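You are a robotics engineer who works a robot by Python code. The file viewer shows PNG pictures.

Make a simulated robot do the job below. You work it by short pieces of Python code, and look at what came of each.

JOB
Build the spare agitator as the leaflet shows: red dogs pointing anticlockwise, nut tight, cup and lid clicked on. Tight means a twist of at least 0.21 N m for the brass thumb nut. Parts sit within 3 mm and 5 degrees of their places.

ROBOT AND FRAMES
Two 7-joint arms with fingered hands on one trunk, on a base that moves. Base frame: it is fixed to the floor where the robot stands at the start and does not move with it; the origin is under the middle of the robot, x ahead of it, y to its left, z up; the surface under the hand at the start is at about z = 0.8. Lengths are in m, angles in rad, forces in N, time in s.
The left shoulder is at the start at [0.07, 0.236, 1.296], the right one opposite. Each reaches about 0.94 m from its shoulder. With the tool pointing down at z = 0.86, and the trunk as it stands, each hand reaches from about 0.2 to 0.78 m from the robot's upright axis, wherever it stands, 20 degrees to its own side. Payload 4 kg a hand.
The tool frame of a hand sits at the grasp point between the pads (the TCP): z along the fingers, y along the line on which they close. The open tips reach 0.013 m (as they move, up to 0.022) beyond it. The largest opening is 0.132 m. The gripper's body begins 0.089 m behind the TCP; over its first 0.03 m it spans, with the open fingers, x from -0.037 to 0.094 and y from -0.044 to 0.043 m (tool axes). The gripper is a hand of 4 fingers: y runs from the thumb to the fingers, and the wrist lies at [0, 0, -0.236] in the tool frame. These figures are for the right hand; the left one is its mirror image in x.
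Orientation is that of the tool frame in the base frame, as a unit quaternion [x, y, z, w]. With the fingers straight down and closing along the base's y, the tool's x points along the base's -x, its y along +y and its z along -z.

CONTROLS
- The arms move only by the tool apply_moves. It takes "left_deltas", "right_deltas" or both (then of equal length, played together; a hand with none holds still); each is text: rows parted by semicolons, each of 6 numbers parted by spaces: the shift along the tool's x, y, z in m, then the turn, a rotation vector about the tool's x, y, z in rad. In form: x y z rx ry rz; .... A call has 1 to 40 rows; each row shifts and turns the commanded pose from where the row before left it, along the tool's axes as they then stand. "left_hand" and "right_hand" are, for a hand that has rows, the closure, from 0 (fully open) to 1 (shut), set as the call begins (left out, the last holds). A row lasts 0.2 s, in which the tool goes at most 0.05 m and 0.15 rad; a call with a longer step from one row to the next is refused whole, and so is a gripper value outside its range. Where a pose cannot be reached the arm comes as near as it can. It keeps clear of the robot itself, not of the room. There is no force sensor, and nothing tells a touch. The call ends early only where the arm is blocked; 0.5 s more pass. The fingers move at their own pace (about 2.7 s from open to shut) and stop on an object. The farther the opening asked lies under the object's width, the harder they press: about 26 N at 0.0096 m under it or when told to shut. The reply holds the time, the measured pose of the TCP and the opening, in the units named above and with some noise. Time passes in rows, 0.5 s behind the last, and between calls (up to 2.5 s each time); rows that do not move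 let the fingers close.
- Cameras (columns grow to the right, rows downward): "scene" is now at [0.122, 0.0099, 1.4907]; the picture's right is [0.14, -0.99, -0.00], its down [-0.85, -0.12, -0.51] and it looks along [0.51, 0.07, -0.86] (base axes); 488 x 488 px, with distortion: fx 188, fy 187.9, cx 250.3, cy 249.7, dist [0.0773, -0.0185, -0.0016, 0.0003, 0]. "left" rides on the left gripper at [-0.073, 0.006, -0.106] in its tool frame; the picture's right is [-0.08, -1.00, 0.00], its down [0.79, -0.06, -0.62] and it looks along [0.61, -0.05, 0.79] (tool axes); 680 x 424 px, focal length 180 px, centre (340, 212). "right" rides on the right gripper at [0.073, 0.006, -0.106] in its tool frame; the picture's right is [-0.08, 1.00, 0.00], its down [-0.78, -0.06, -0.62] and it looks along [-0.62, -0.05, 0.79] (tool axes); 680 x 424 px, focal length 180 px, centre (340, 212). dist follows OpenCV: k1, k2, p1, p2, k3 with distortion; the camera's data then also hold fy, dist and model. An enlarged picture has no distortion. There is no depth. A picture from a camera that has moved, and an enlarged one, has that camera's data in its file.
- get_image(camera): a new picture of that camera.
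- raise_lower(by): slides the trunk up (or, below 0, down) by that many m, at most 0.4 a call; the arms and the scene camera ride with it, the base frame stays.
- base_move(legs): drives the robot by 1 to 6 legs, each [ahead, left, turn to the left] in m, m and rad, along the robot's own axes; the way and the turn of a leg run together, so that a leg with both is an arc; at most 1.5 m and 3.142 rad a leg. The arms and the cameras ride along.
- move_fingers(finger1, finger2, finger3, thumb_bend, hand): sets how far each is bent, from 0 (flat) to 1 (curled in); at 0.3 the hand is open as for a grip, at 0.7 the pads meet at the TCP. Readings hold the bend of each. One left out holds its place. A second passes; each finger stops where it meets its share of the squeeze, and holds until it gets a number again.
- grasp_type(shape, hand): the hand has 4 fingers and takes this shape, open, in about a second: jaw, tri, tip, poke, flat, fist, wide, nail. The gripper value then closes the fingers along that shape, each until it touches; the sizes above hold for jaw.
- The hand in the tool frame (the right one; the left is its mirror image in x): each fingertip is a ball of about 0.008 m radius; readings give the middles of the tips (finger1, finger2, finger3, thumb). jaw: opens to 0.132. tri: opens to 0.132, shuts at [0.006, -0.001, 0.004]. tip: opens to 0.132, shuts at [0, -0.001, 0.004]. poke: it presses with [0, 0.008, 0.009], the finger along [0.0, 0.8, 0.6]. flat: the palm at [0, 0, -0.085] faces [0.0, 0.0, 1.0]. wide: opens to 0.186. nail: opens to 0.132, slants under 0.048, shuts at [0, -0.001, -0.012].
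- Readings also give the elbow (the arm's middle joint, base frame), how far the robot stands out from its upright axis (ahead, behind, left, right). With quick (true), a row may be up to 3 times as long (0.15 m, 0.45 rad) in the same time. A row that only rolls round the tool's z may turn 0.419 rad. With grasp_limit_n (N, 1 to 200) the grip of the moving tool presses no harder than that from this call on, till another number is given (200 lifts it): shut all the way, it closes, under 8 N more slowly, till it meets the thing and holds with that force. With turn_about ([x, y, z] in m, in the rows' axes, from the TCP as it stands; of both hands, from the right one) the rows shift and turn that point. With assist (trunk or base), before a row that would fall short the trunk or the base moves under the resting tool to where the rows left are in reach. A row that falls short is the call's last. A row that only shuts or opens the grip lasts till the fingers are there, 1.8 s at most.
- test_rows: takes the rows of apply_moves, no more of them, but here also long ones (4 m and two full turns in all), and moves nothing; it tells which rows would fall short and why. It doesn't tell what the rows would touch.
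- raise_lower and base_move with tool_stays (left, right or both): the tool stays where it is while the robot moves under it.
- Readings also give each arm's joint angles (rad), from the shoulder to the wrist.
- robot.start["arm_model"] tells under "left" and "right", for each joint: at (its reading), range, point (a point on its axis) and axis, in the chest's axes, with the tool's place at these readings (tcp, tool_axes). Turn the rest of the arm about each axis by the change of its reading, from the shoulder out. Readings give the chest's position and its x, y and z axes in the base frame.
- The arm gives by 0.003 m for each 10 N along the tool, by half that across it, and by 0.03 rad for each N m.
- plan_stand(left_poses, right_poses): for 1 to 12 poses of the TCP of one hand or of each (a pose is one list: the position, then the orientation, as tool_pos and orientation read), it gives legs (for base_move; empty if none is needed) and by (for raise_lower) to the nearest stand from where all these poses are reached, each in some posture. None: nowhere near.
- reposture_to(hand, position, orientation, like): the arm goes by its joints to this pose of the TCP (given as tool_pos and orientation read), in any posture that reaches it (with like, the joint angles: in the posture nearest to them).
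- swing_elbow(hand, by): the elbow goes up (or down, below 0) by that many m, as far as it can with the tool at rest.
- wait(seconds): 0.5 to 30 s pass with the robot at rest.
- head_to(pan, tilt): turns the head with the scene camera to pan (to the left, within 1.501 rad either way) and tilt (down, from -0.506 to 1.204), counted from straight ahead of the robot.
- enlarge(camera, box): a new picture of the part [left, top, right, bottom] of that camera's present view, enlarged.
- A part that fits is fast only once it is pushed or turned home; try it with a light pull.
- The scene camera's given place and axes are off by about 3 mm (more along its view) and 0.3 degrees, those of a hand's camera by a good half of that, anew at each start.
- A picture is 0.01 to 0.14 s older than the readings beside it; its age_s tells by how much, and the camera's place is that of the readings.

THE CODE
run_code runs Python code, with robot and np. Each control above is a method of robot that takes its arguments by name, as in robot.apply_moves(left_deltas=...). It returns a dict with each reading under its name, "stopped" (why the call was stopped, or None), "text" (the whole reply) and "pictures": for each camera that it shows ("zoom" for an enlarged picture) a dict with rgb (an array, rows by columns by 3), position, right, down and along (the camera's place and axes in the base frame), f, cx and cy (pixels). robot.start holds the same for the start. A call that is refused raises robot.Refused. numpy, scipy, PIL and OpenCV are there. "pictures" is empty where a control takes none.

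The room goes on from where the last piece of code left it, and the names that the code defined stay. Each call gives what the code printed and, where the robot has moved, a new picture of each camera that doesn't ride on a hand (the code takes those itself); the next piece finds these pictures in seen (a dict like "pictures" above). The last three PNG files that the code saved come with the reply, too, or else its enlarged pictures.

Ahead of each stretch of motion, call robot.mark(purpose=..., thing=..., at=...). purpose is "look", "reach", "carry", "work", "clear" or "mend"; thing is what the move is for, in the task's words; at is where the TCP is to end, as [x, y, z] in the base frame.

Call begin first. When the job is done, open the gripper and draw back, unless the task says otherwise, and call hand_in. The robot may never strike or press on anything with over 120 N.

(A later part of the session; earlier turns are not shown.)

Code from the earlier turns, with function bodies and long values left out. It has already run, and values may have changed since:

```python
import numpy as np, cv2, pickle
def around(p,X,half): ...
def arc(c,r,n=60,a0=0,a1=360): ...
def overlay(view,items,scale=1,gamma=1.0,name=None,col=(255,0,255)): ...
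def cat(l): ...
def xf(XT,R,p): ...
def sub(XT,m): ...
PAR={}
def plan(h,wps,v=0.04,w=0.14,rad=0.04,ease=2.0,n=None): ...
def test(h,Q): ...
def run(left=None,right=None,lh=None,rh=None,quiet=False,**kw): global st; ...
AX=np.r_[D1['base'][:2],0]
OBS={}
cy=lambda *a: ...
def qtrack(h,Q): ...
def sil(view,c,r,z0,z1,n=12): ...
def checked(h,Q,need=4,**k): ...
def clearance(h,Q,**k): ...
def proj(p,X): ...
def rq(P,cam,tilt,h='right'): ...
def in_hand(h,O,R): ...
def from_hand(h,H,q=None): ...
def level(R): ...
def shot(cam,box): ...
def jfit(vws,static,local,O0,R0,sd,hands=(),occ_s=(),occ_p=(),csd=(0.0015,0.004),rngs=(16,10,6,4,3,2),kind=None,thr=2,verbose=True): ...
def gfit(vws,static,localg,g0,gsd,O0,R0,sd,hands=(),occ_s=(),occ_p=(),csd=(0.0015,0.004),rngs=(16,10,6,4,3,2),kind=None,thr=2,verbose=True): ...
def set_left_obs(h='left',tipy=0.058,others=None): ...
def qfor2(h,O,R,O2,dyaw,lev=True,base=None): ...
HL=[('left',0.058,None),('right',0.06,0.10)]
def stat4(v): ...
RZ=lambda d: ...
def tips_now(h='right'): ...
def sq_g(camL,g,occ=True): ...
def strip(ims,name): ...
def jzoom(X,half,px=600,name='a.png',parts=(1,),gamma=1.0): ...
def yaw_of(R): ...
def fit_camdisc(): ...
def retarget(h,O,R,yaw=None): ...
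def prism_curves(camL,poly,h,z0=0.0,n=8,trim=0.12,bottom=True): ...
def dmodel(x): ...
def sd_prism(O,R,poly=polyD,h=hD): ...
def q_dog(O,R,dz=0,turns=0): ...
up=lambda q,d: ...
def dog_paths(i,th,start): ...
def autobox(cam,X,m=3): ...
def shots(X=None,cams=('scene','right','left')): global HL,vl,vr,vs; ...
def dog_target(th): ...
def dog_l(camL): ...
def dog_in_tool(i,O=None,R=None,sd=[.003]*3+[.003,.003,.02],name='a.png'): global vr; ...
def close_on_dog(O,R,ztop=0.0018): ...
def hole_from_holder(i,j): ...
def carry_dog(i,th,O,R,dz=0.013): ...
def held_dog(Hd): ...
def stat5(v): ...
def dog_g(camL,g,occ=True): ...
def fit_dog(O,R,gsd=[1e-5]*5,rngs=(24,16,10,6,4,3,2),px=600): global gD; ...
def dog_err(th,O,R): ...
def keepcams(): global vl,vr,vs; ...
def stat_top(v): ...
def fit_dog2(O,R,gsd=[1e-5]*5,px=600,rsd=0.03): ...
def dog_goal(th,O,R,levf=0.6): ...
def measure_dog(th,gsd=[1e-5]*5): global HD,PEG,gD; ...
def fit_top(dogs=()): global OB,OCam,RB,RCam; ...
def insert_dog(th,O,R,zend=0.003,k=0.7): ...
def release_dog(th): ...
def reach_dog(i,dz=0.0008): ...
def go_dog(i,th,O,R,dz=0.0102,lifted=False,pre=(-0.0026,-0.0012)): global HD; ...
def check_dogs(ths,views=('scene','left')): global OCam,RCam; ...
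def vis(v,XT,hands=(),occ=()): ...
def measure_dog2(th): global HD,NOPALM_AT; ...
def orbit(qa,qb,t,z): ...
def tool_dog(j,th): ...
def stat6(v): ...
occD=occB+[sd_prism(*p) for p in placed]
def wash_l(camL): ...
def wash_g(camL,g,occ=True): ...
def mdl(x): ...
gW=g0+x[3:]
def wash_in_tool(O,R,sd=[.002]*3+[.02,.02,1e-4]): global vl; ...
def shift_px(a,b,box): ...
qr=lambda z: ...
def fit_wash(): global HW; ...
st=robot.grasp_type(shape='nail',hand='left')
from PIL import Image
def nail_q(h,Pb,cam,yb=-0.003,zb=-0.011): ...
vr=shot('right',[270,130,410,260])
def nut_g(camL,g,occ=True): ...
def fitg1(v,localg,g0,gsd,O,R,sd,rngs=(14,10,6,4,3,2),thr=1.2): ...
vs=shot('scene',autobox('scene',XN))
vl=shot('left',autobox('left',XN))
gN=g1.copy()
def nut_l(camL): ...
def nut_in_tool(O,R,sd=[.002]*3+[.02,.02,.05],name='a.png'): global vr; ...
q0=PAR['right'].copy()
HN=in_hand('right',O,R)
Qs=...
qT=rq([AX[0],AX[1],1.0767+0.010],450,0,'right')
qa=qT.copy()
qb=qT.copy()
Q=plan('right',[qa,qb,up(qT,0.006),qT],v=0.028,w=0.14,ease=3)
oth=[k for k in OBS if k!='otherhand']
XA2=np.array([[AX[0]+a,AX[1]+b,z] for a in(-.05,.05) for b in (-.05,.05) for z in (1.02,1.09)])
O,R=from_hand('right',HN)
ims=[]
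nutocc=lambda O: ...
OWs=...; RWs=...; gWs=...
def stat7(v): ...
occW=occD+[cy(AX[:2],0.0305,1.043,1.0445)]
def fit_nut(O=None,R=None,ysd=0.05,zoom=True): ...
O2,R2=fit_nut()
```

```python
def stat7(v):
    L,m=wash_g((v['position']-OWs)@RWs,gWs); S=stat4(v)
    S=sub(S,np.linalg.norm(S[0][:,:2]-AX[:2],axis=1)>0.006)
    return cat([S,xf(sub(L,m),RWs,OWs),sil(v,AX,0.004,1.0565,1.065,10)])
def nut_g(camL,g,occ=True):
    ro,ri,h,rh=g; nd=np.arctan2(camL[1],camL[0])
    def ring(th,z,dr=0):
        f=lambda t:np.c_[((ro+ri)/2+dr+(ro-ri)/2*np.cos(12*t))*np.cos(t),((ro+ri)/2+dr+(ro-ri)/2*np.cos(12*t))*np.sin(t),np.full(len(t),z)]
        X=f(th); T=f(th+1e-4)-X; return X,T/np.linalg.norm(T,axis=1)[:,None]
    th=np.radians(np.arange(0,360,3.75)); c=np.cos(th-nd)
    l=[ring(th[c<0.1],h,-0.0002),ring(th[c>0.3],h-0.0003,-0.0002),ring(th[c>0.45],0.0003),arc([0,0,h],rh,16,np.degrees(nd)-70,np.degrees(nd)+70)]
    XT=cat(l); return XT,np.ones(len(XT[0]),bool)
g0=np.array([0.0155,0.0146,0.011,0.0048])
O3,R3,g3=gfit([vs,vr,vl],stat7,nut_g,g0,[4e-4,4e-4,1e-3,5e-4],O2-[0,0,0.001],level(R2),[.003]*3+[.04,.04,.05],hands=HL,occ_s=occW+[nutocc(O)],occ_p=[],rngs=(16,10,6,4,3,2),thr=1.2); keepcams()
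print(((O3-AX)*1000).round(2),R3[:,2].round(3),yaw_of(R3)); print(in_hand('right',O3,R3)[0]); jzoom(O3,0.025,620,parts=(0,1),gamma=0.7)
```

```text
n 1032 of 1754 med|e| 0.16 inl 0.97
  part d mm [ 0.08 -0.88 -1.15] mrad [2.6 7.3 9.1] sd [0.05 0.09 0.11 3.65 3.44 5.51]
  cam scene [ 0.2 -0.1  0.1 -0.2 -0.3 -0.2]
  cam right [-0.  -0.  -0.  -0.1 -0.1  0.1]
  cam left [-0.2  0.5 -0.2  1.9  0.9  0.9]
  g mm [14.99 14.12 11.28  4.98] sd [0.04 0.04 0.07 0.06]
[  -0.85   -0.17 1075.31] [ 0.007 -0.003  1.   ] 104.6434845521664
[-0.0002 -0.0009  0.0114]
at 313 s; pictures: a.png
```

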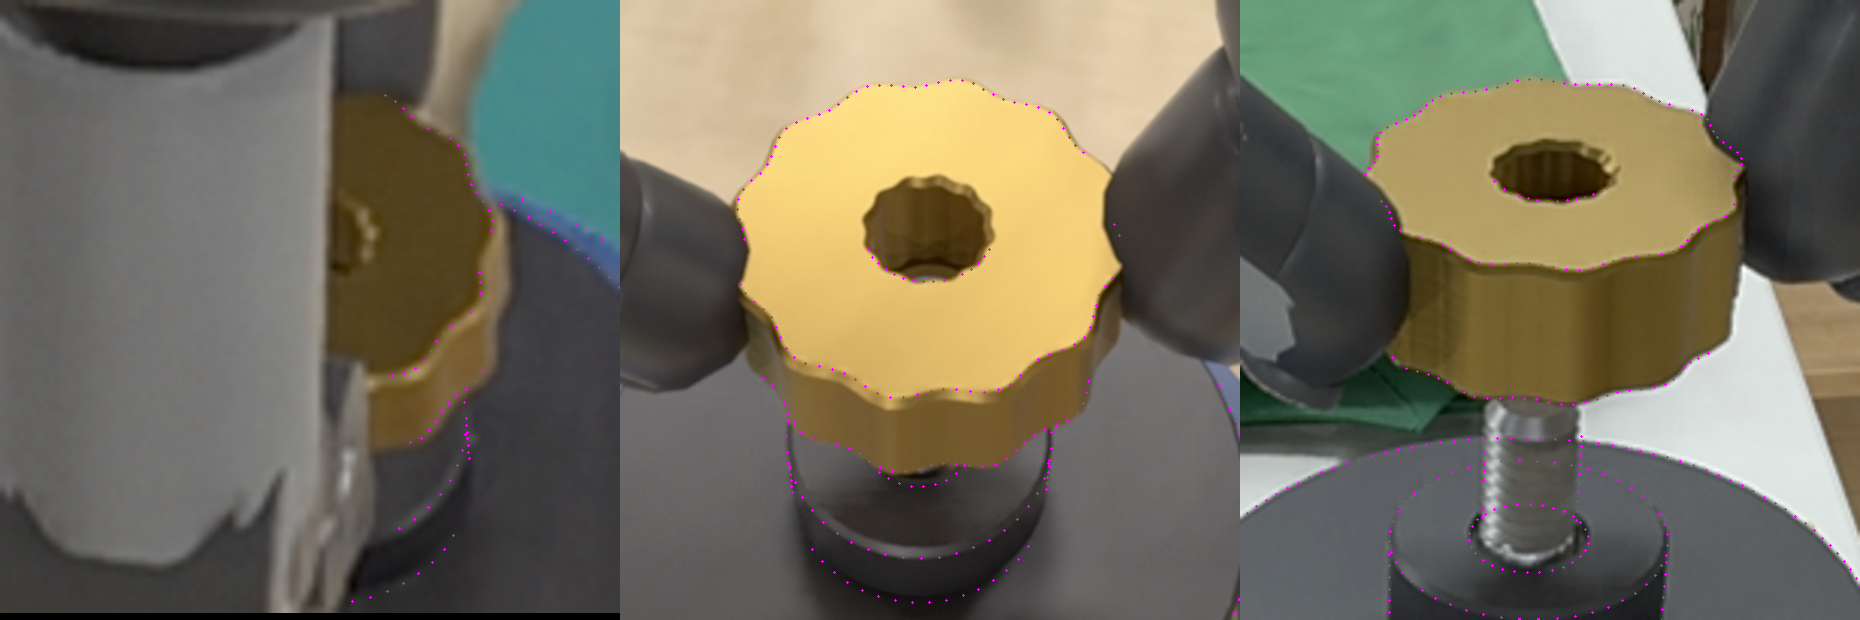

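```python
gN=g3.copy(); HN=in_hand('right',O3,R3)
def qmove(h,O,z,dxy=(0,0),gain=1.0):
    q=PAR[h].copy(); q[:2]+=gain*(AX[:2]+dxy-O[:2]); q[2]+=z-O[2]; return q
run(right=[qmove('right',O3,1.0728),qmove('right',O3,1.0712)])
O2,R2=fit_nut()
```

```text
right t 313.7 pos [0.4793 0.0811 1.0812] err mm [-2.5 -1.8  1.5] mrad [-2.   0.   2.3] grip 0.0267 q [ 2.   -0.05 -1.89  1.83 -1.14  0.32 -2.83] chest z 1.361
  n 992 of 1704 med|e| 0.16 inl 0.97
  part d mm [ 0.05 -0.53  0.58] mrad [-2.6  3.6  0.7] sd [0.06 0.09 0.09 2.68 3.87 5.71]
  cam scene [ 0.4 -0.5 -0.6 -0.5 -0.1 -0.2]
  cam right [-0.9  0.4 -0.6 -0.5  2.   4.6]
  cam left [-0.1 -0.6  0.   5.5  2.7  2.2]
  g mm [14.99 14.12 11.28  4.98] sd [0.01 0.01 0.01 0.01]
nut [   0.05   -0.53 1071.78] [0.011 0.    1.   ] yaw 104.7
at 314 s; pictures: scene, a.png
```

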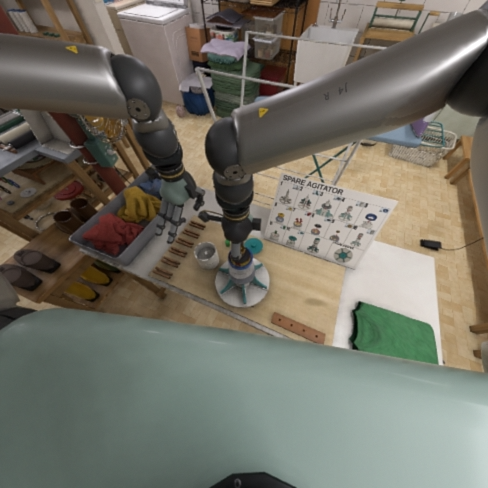

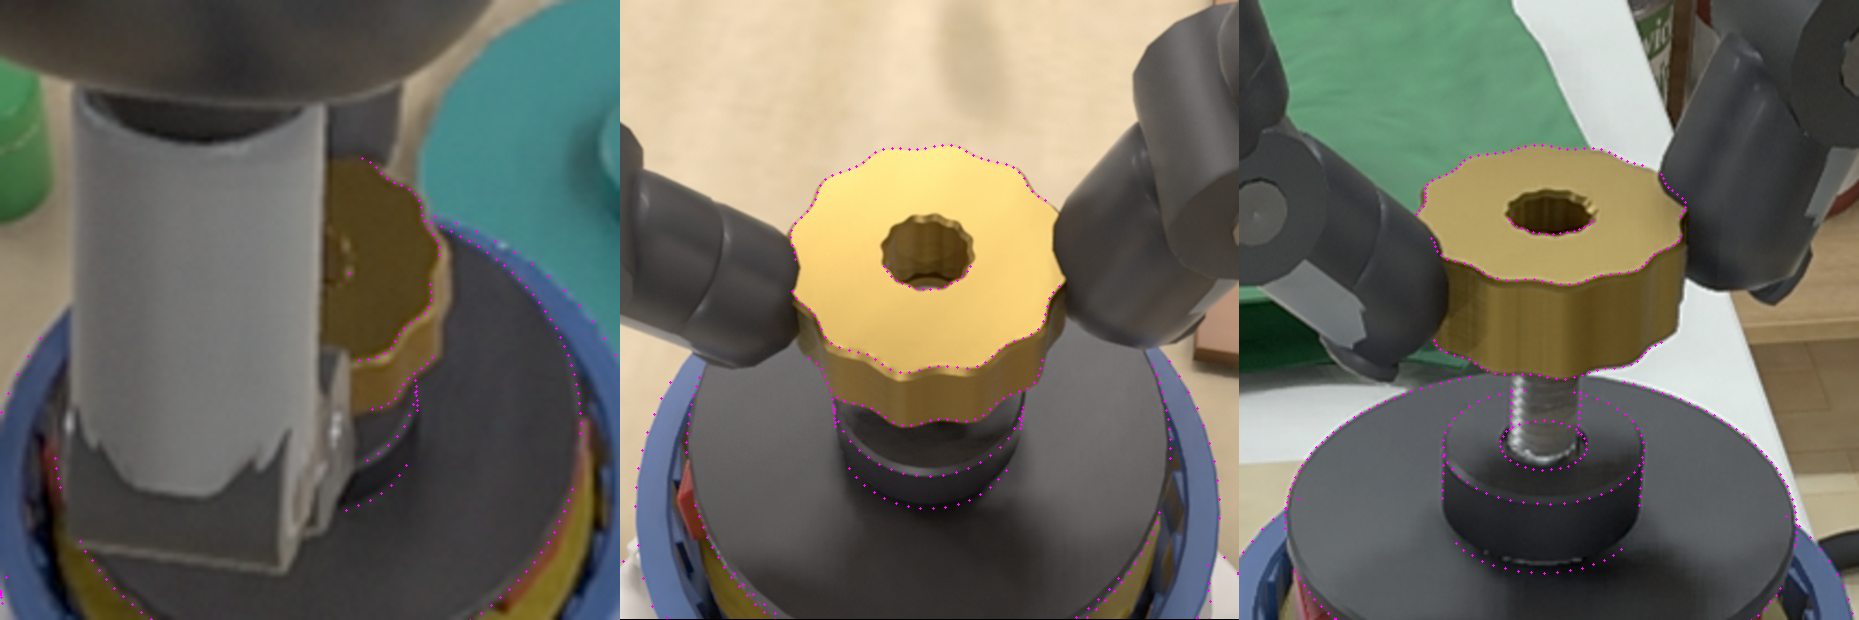

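```python
HN=in_hand('right',O2,R2)
run(right=[qmove('right',O2,1.0695,gain=0.8),qmove('right',O2,1.0672,gain=0.8)])
O2,R2=fit_nut(); print(in_hand('right',O2,R2)[0],HN[0]); print(st['right_fingertips'])
_=nut_in_tool(O2,R2,name='b.png')
```

```text
right t 314.4 pos [0.4807 0.0833 1.0782] err mm [-1.  -0.   3.1] mrad [-2.   0.   2.3] grip 0.0267 q [ 1.99 -0.05 -1.89  1.83 -1.13  0.32 -2.83] chest z 1.361
  n 977 of 1643 med|e| 0.16 inl 0.98
  part d mm [0.04 0.4  0.11] mrad [ 0.1 -1.6 -1.6] sd [0.06 0.09 0.09 2.76 3.84 5.91]
  cam scene [ 0.5 -0.4 -0.6 -0.3 -0.2 -0.2]
  cam right [-1.   0.2 -0.9 -0.5  2.6  5.3]
  cam left [-0.2 -0.6 -0.1  5.6  3.   2.8]
  g mm [14.99 14.12 11.28  4.98] sd [0.01 0.01 0.01 0.01]
nut [   0.05    0.29 1067.31] [ 0.009 -0.     1.   ] yaw 104.6
[-0.0003 -0.0008  0.0107] [-0.0007 -0.0008  0.0108]
[[0.0226, 0.0765, 0.0033], [-0.0007, 0.019, 0.0053], [-0.0232, 0.0775, 0.0033], [0.0004, -0.0232, 0.0033]]
  n 87 of 133 med|e| 0.20 inl 0.99
  d mm [ 0.55  0.23 -0.12] mrad [16.3  6.6  0.3]
nut in tool [-0.07 -0.22 10.82] up [-0.016  0.016 -1.   ] yaw 104.6 world [0.4806 0.0829 1.0672]
at 314 s; pictures: scene, a.png, b.png
```

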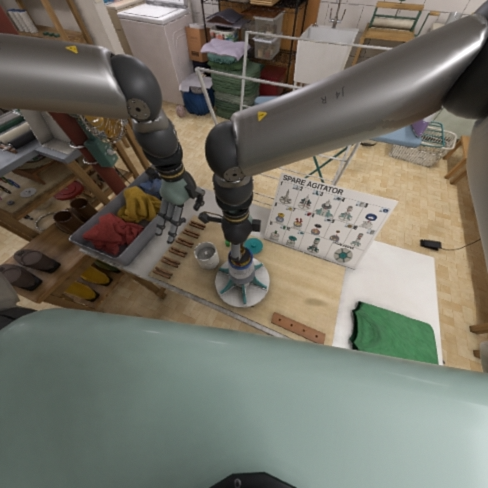

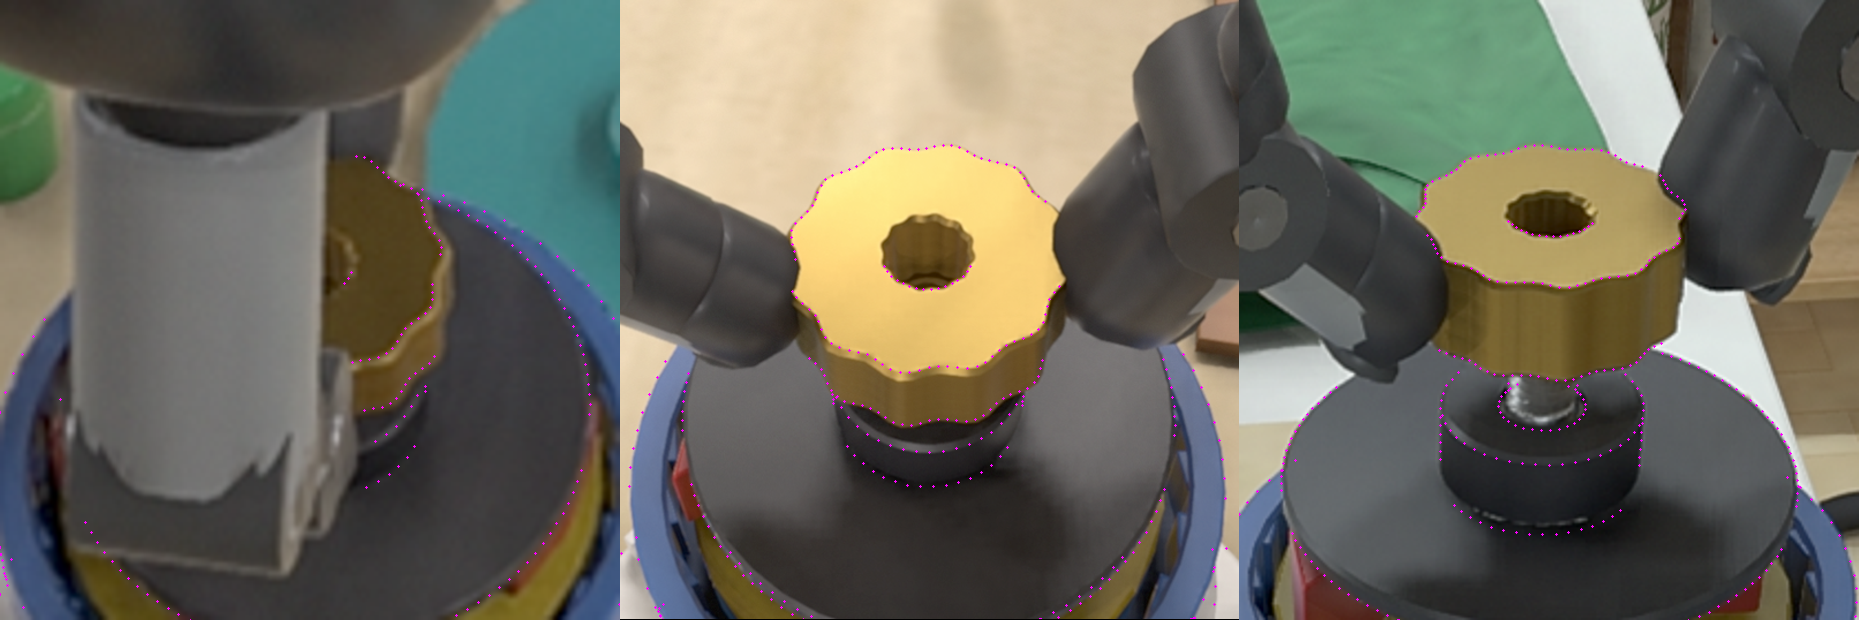

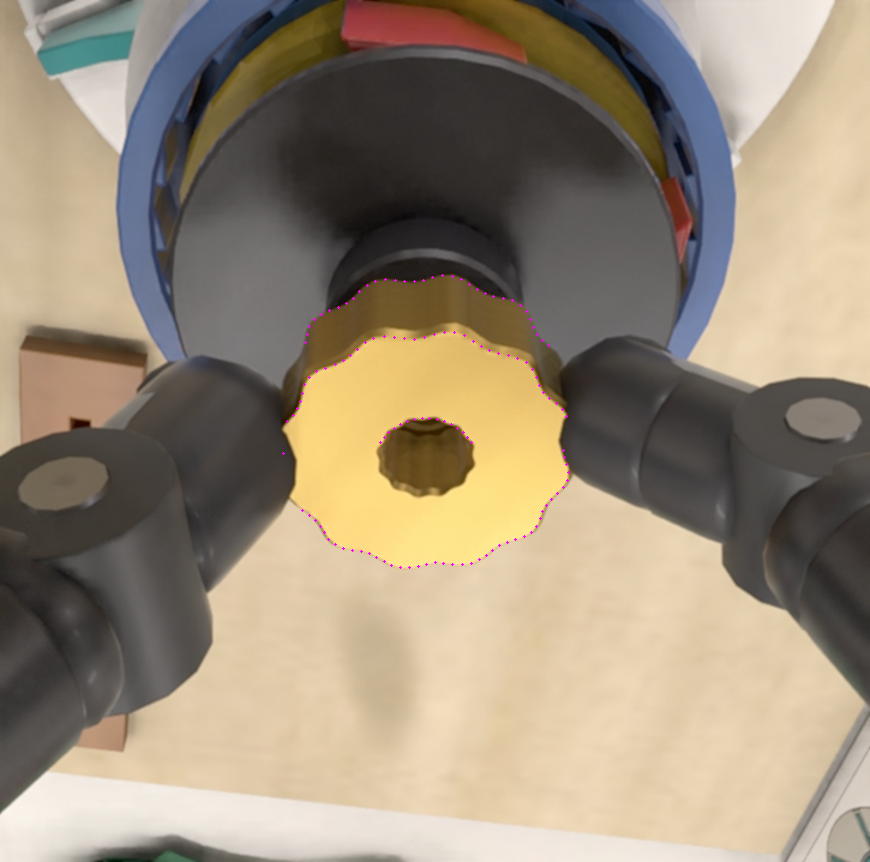

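```python
HN=in_hand('right',O2,R2)
run(right=[qmove('right',O2,1.0655,gain=0.3),qmove('right',O2,1.0638,gain=0.3)])
O2,R2=fit_nut(); print(in_hand('right',O2,R2)[0],HN[0]); print(st['right_fingertips'])
_=nut_in_tool(O2,R2,name='b.png')
```

```text
right t 315.0 pos [0.4802 0.0821 1.0727] err mm [-1.5 -1.2  1.1] mrad [-2.   0.   2.3] grip 0.0265 q [ 1.99 -0.05 -1.9   1.83 -1.13  0.31 -2.83] chest z 1.361
  n 947 of 1591 med|e| 0.17 inl 0.98
  part d mm [0.14 0.   0.3 ] mrad [-1.2  1.6 -0.2] sd [0.05 0.08 0.08 3.27 3.87 5.37]
  cam scene [ 0.4 -0.4 -0.9 -0.4  0.   0.2]
  cam right [-0.9  0.4 -0.9 -0.3  2.5  5.2]
  cam left [-0.2 -0.8  0.   4.5  3.3  2.6]
  g mm [14.99 14.12 11.28  4.98] sd [0.01 0.01 0.01 0.01]
nut [   0.17    0.21 1064.1 ] [0.011 0.001 1.   ] yaw 104.6
[-0.0003 -0.0006  0.0104] [-0.0003 -0.0008  0.0107]
[[0.0226, 0.0765, 0.0033], [-0.0007, 0.019, 0.0053], [-0.0232, 0.0775, 0.0033], [0.0004, -0.0232, 0.0033]]
  n 89 of 133 med|e| 0.16 inl 0.98
  d mm [ 0.45  0.15 -0.45] mrad [17.5  5.9 -3.8]
nut in tool [-0.14 -0.18 10.85] up [-0.016  0.017 -1.   ] yaw 104.4 world [0.4806 0.0828 1.0637]
at 315 s; pictures: scene, a.png, b.png
```

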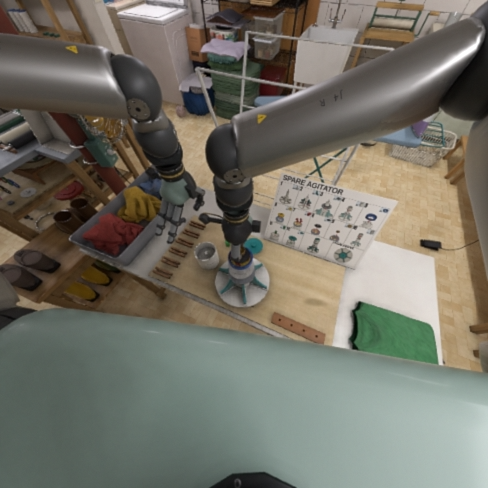

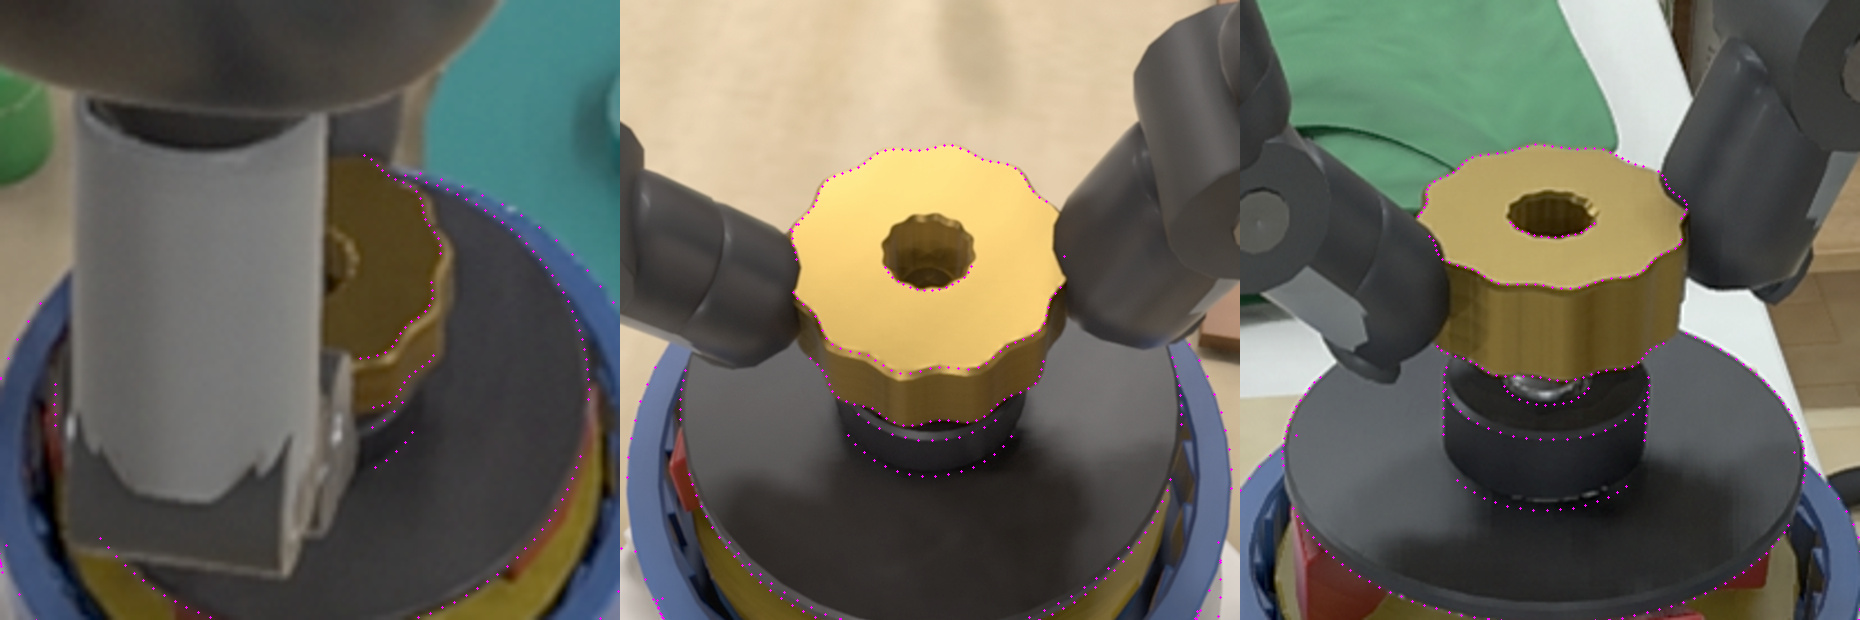

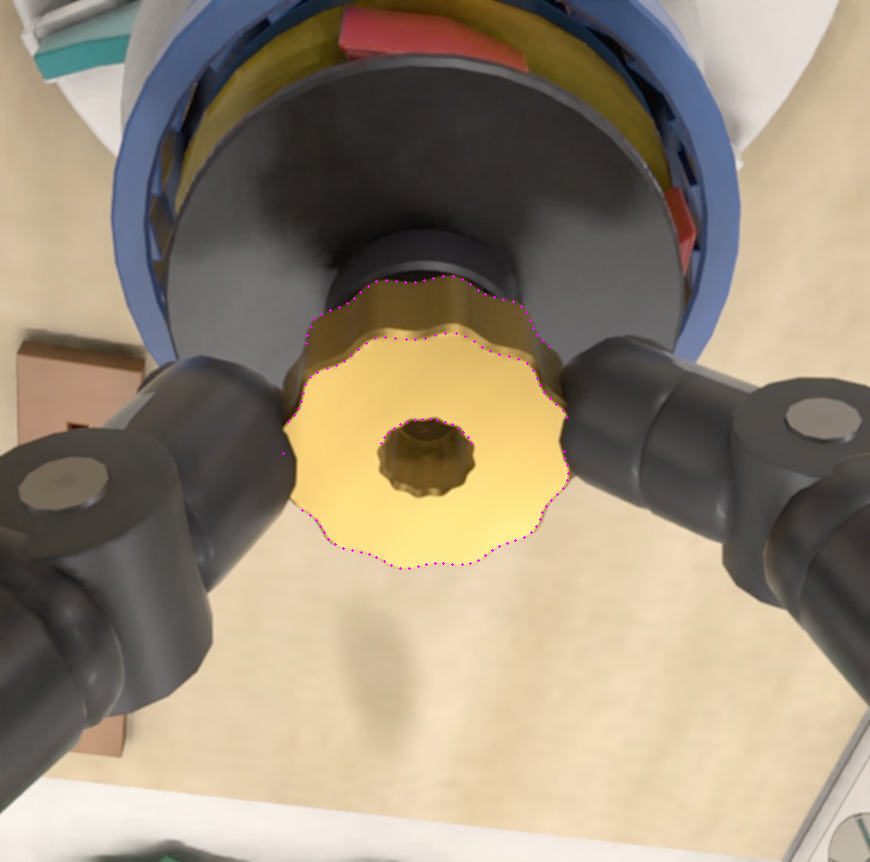

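```python
HN=in_hand('right',O2,R2)
run(right=[qmove('right',O2,1.0625,gain=0.0),qmove('right',O2,1.0610,gain=0.0)])
O2,R2=fit_nut(); print(in_hand('right',O2,R2)[0],HN[0]); print(st['right_fingertips'])
_=nut_in_tool(O2,R2,name='b.png')
```

```text
right t 315.7 pos [0.4808 0.0824 1.0708] err mm [-0.9 -0.9  2.3] mrad [-0.6 -1.4  2.3] grip 0.0267 q [ 1.98 -0.05 -1.9   1.83 -1.13  0.3  -2.83] chest z 1.3612
  n 892 of 1537 med|e| 0.16 inl 0.97
  part d mm [0.17 0.09 2.41] mrad [  6.6 -10.8   1. ] sd [0.06 0.08 0.08 3.4  3.96 5.62]
  cam scene [ 0.6 -0.5 -0.6 -0.4 -0.2  0.4]
  cam right [-1.1  1.4 -2.1  0.9  3.2  6.2]
  cam left [-0.2 -0.8  0.1  4.1  2.9  2.5]
  g mm [14.99 14.12 11.28  4.98] sd [0.01 0.01 0.01 0.01]
nut [   0.34    0.3  1063.41] [ 0.    -0.005  1.   ] yaw 104.6
[-0.0002 -0.0005  0.008 ] [-0.0003 -0.0006  0.0104]
[[0.0226, 0.0765, 0.0033], [-0.0007, 0.019, 0.0053], [-0.0232, 0.0775, 0.0033], [0.0004, -0.0232, 0.0033]]
  n 87 of 136 med|e| 0.14 inl 0.95
  d mm [ 0.46  0.03 -2.06] mrad [14.1  9.7 -4.7]
nut in tool [-0.18 -0.   10.05] up [-0.02  0.01 -1.  ] yaw 104.4 world [0.4808 0.0827 1.0613]
at 316 s; pictures: scene, a.png, b.png
```

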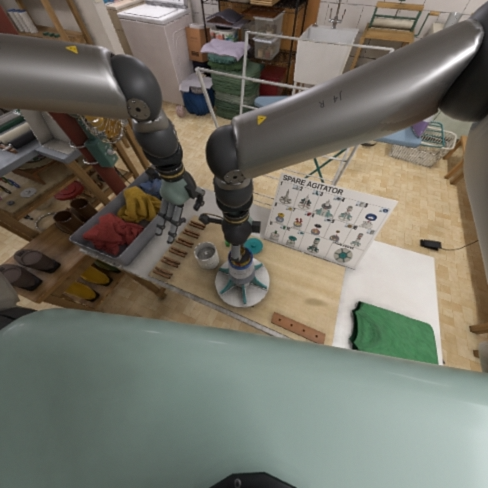

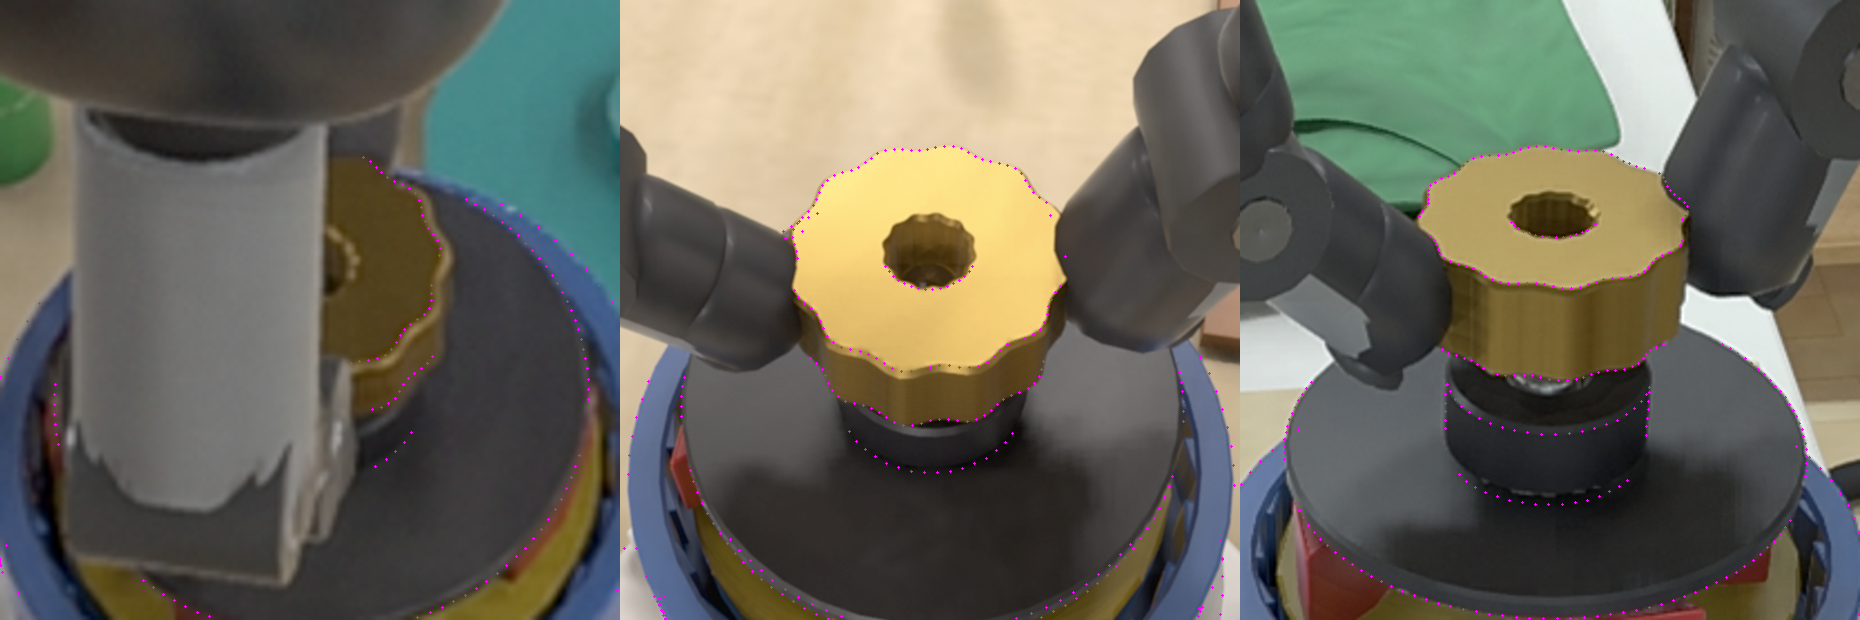

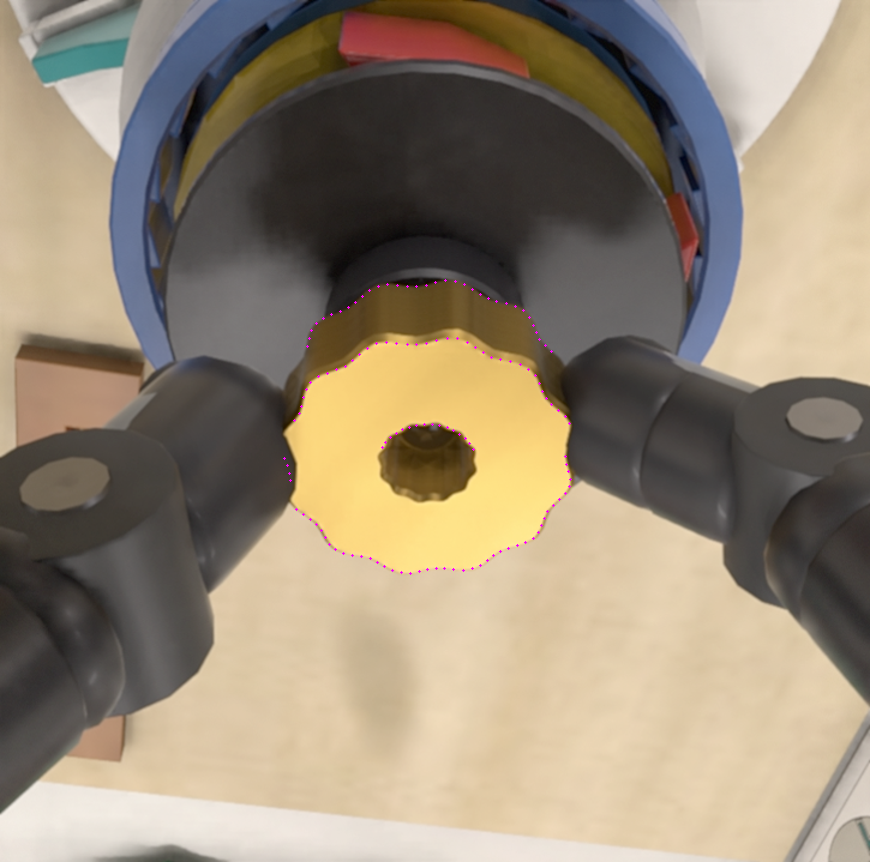

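```python
robot.mark(purpose='work',thing='brass thumb nut',at=[float(AX[0]),float(AX[1]),1.067])
def roll(h,deg,step=17.0):
    q0=PAR[h].copy(); n=int(np.ceil(abs(deg)/step))+1; w=np.ones(n); w[0]=w[-1]=0.5 if n>2 else 1
    c=np.cumsum(w)/w.sum()*deg
    return [q0+np.r_[0,0,0,a,0,0,0,0] for a in c]
def base_yaw():
    # yaw and place of the base against the left camera, which stands still
    return None
vs0,vl0=vs,vl
vsB0=shot('scene',[205,255,280,315]); vlB0=shot('left',[280,150,400,260])
HN=in_hand('right',O2,R2)
Q=roll('right',-120); print(test('right',Q))
run(right=Q)
print(st['right_fingertips'])
O2,R2=fit_nut(); print(in_hand('right',O2,R2)[0],HN[0])
vsB=shot('scene',[205,255,280,315]); vlB=shot('left',[280,150,400,260])
def cmp(a,b,name):
    A=np.asarray(a['rgb'],float); B=np.asarray(b['rgb'],float); h=min(A.shape[0],B.shape[0]); w=min(A.shape[1],B.shape[1])
    g=lambda X:X[:h,:w].mean(2)/X[:h,:w].mean()*128
    return Image.fromarray(np.clip(np.dstack([g(A),g(B),g(B)]),0,255).astype(np.uint8))
strip([cmp(vsB0,vsB,''),cmp(vlB0,vlB,'')],'b.png')
```

```text
every row is in reach
right fingertips at the last pose, as now bent (base frame): [[0.461, 0.005, 1.067], [0.47, 0.066, 1.065], [0.42, 0.027, 1.067], [0.491, 0.103, 1.067]]
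right t 317.8 pos [0.481  0.0812 1.072 ] err mm [-0.7 -2.1  3.5] mrad [-5.5  2.5  2.9] grip 0.0268 q [ 1.91 -0.04 -1.84  1.81 -1.23  0.26 -0.77] chest z 1.3626
[[0.0226, 0.0765, 0.0033], [-0.0007, 0.019, 0.0053], [-0.0232, 0.0775, 0.0033], [-0.0001, -0.0218, 0.0034]]
  n 718 of 1420 med|e| 0.17 inl 0.97
  part d mm [-0.74 -0.94 -0.79] mrad [ -2.2 -10.   67.4] sd [0.1  0.09 0.11 5.67 4.16 6.24]
  cam scene [-0.3 -0.6 -0.3 -0.9  0.6 -0.8]
  cam right [-0.7  1.7 -1.3  5.6  5.5  2. ]
  cam left [-0.3 -0.8  0.1  4.1  2.5  2.5]
  g mm [14.99 14.12 11.28  4.98] sd [0.01 0.01 0.01 0.01]
nut [   0.11    0.07 1062.61] [-0.015  0.004  1.   ] yaw -11.5
[-0.0004  0.0007  0.0088] [-0.0002 -0.0005  0.008 ]
at 318 s; pictures: scene, a.png, b.png
```

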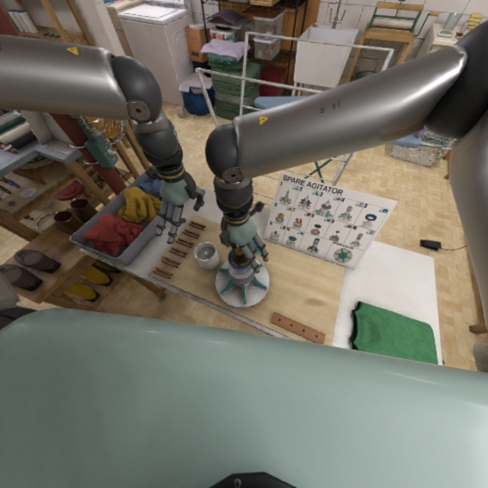

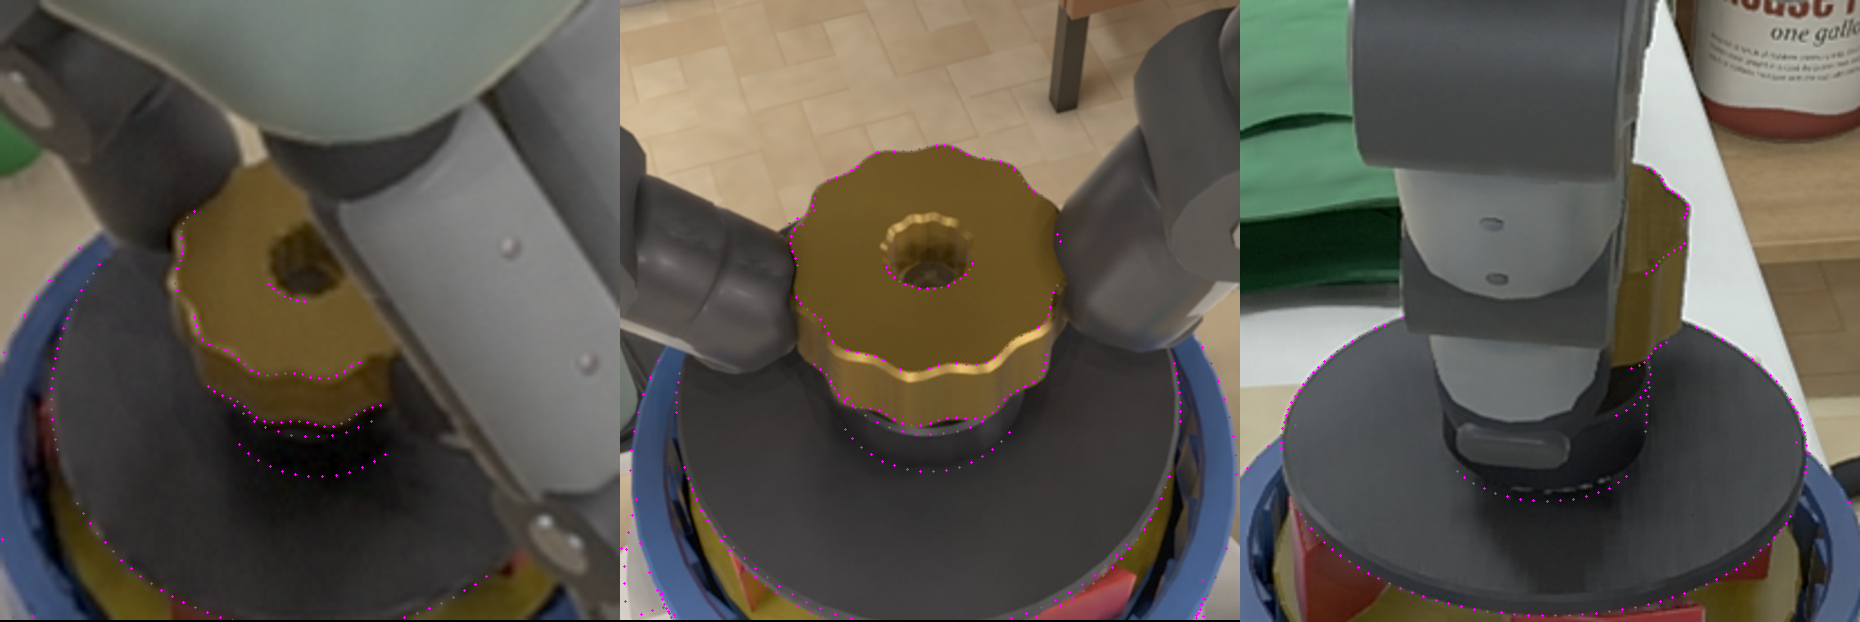

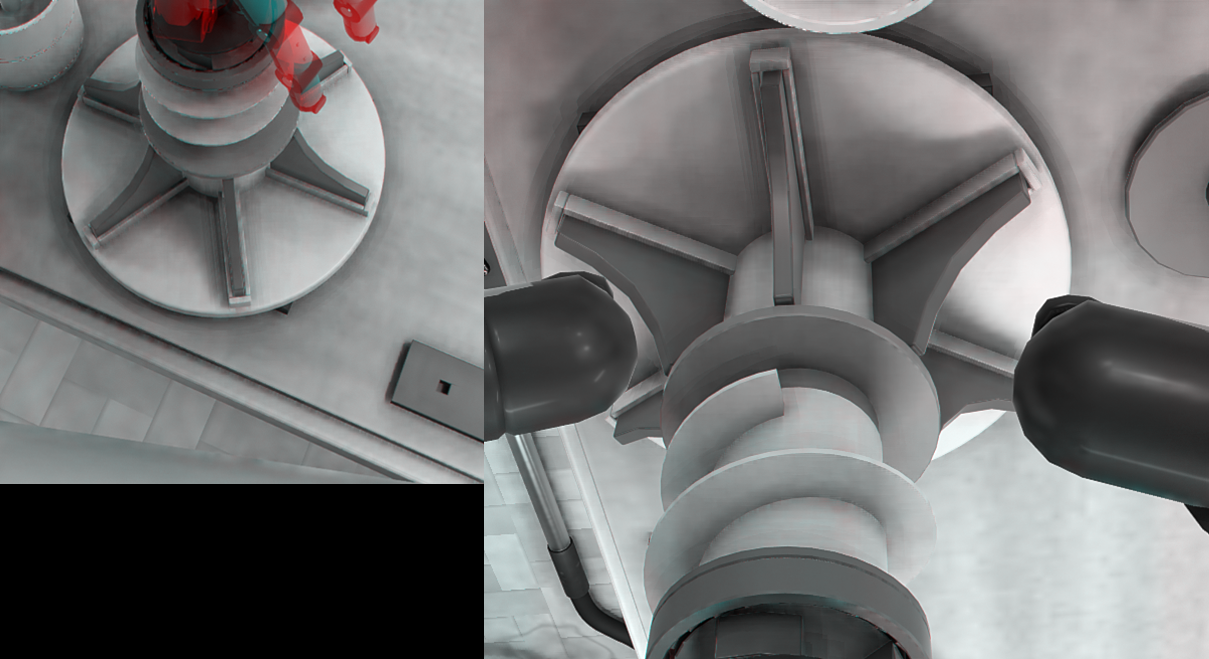

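```python
HN=in_hand('right',O2,R2)
Q=roll('right',-200); print(test('right',Q))
run(right=Q)
print(st['right_fingertips'],st['right_joint angles'],[ (k,v) for k,v in st.items() if 'allow' in k])
O2,R2=fit_nut(ysd=0.1); print(in_hand('right',O2,R2)[0],HN[0])
```

```text
every row is in reach
right fingertips at the last pose, as now bent (base frame): [[0.524, 0.15, 1.067], [0.495, 0.096, 1.065], [0.554, 0.115, 1.067], [0.463, 0.069, 1.067]]
right t 320.7 pos [0.4805 0.0818 1.0704] err mm [-1.2 -1.5  1.9] mrad [-0.1  5.5 -2.1] grip 0.0266 q [ 1.9  -0.03 -1.82  1.81 -1.25  0.25  2.72] chest z 1.3597
[[0.0226, 0.0765, 0.0033], [0.0006, 0.0188, 0.0043], [-0.0225, 0.0766, 0.0025], [-0.0004, -0.023, 0.003]] [1.895, -0.031, -1.817, 1.808, -1.248, 0.253, 2.721] [("right joints allow a turn about the tool's z of", [0.349, -4.363])]
  n 757 of 1456 med|e| 0.18 inl 0.96
  part d mm [-1.36 -0.37  0.26] mrad [ -9.2 -36.   14.3] sd [ 0.12  0.11  0.15  7.22 10.92 15.87]
  cam scene [ 0.2 -0.7 -0.3 -0.8  0.1 -1. ]
  cam right [-0.8  0.5 -0.5  0.7  3.8 -4.1]
  cam left [ 0.1 -1.   0.1  4.5  3.3  2.1]
  g mm [14.99 14.12 11.28  4.98] sd [0.01 0.01 0.01 0.01]
nut [   0.24    0.31 1062.88] [-0.023  0.     1.   ] yaw 149.3
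[ 0.0002 -0.0006  0.0085] [-0.0004  0.0007  0.0088]
at 321 s; pictures: scene, a.png
```

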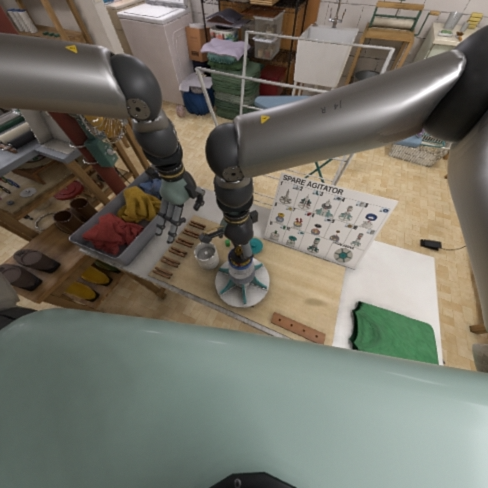

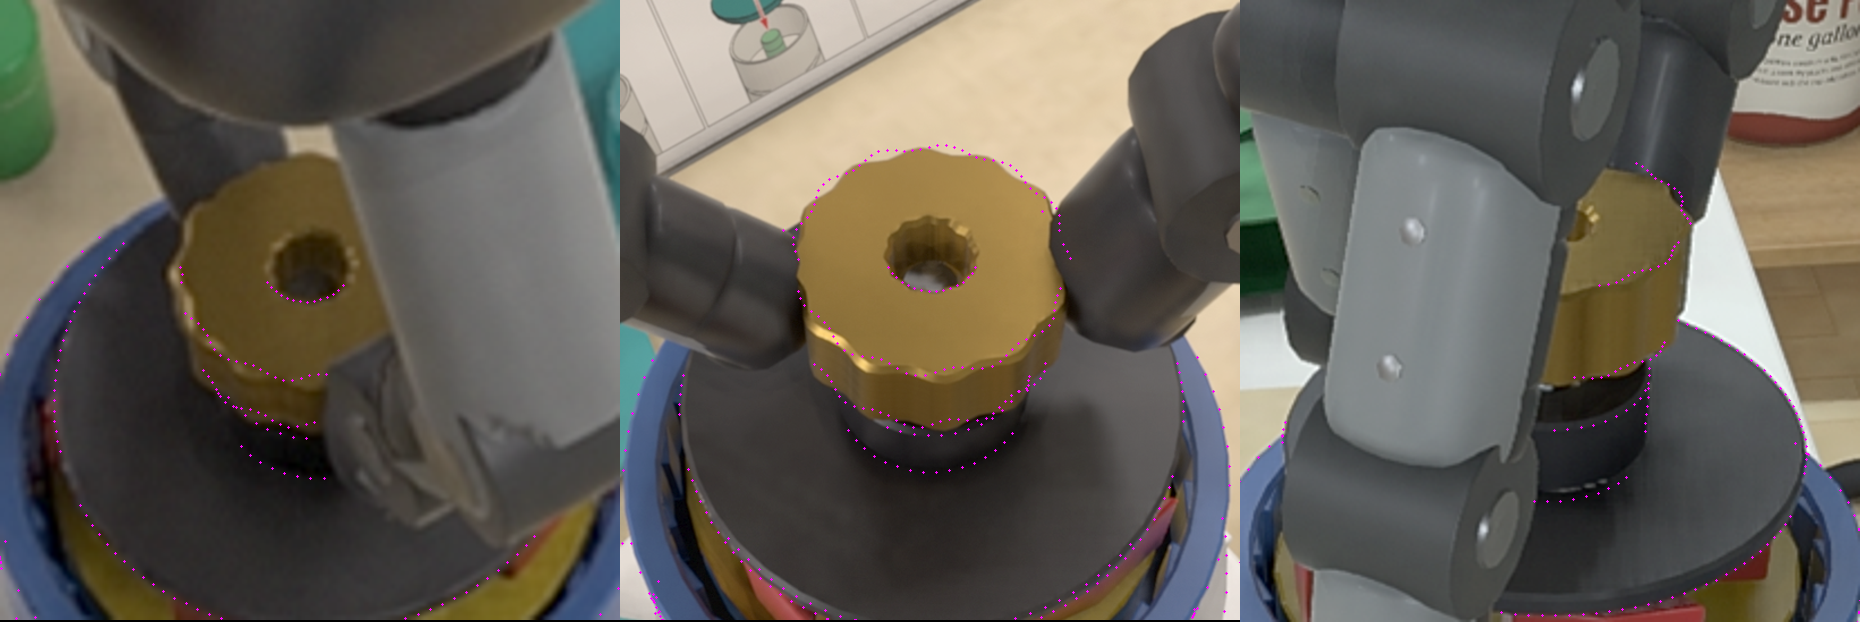

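```python
def lobe_yaw(v,O):
    # angle of the lobes from the radial position of the outline of the top face
    best=[]
    import scipy.ndimage as ndi
    I=np.asarray(v['rgb'],float); Y=ndi.gaussian_filter(I[...,0]-I[...,2],1.0); nd=np.arctan2(*(v['position']-O)[1::-1])
    for yaw in np.arange(0,30,1.0):
        th=np.radians(np.arange(0,360,1.5)); th=th[np.cos(th-nd)<-0.35]
        s=0
        sc=[]
        for dr in np.arange(-0.001,0.00101,0.0002):
            r=(gN[0]+gN[1])/2+(gN[0]-gN[1])/2*np.cos(12*(th-np.radians(yaw)))+dr
            val=[]
            for e in (-0.00025,0.00025):
                X=O+np.c_[(r+e)*np.cos(th),(r+e)*np.sin(th),np.full(len(th),gN[2])]; uv=proj(v,X)
                val.append(ndi.map_coordinates(Y,[uv[:,1],uv[:,0]],order=1))
            sc.append(np.mean(val[0]-val[1]))
        best.append(max(sc))
    return float(np.argmax(best)),np.round(best,1)
def fit_nut2(z=None,zoom=True,fresh=True):
    if fresh: shots(XA2)
    O=np.array([AX[0],AX[1],O2[2]-0.0005 if z is None else z])
    # first bring the cameras in line, with round edges only
    Oa,Ra,_=gfit([vs,vr,vl],stat7,nut_g,[(gN[0]+gN[1])/2]*2+list(gN[2:]),[1e-6]*4,O,np.eye(3),[.0005,.0005,.002,.002,.002,1e-4],hands=HL,occ_s=occW+[nutocc(O)],rngs=(24,16,10,6),thr=1.5,verbose=False)
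    y,b=lobe_yaw(jfit.m[1][0],Oa)
    Ob,Rb,_=gfit([vs,vr,vl],stat7,nut_g,gN,[1e-6]*4,Oa,RZ(y),[.0005,.0005,.002,.01,.01,.05],hands=HL,occ_s=occW+[nutocc(O)],rngs=(16,10,6,4,3,2),thr=1.2); keepcams()
    print('nut',((Ob-AX)*1000).round(2),Rb[:,2].round(3),'lobes at',round(yaw_of(Rb)%30,1),'vs hand',round((yaw_of(Rb)-PAR['right'][3])%30,1))
    if zoom: jzoom(Ob,0.028,620,parts=(0,1),gamma=0.7)
    return Ob,Rb
O2,R2=fit_nut2(1.062,fresh=False)
```

```text
n 813 of 1446 med|e| 0.16 inl 0.96
  part d mm [ 0.07 -0.1  -0.14] mrad [10.7  4.1 16.6] sd [0.07 0.09 0.09 3.55 4.01 5.86]
  cam scene [ 0.3 -0.2 -0.5 -0.2 -0.4  0.3]
  cam right [-0.1 -0.1  0.1 -0.3  0.8 -0.6]
  cam left [-0.2  0.3 -0.2  0.9  0.9  1.2]
  g mm [14.99 14.12 11.28  4.98] sd [0. 0. 0. 0.]
nut [   0.06    0.19 1062.2 ] [ 0.004 -0.011  1.   ] lobes at 10.9 vs hand 0.9
at 321 s; pictures: a.png
```

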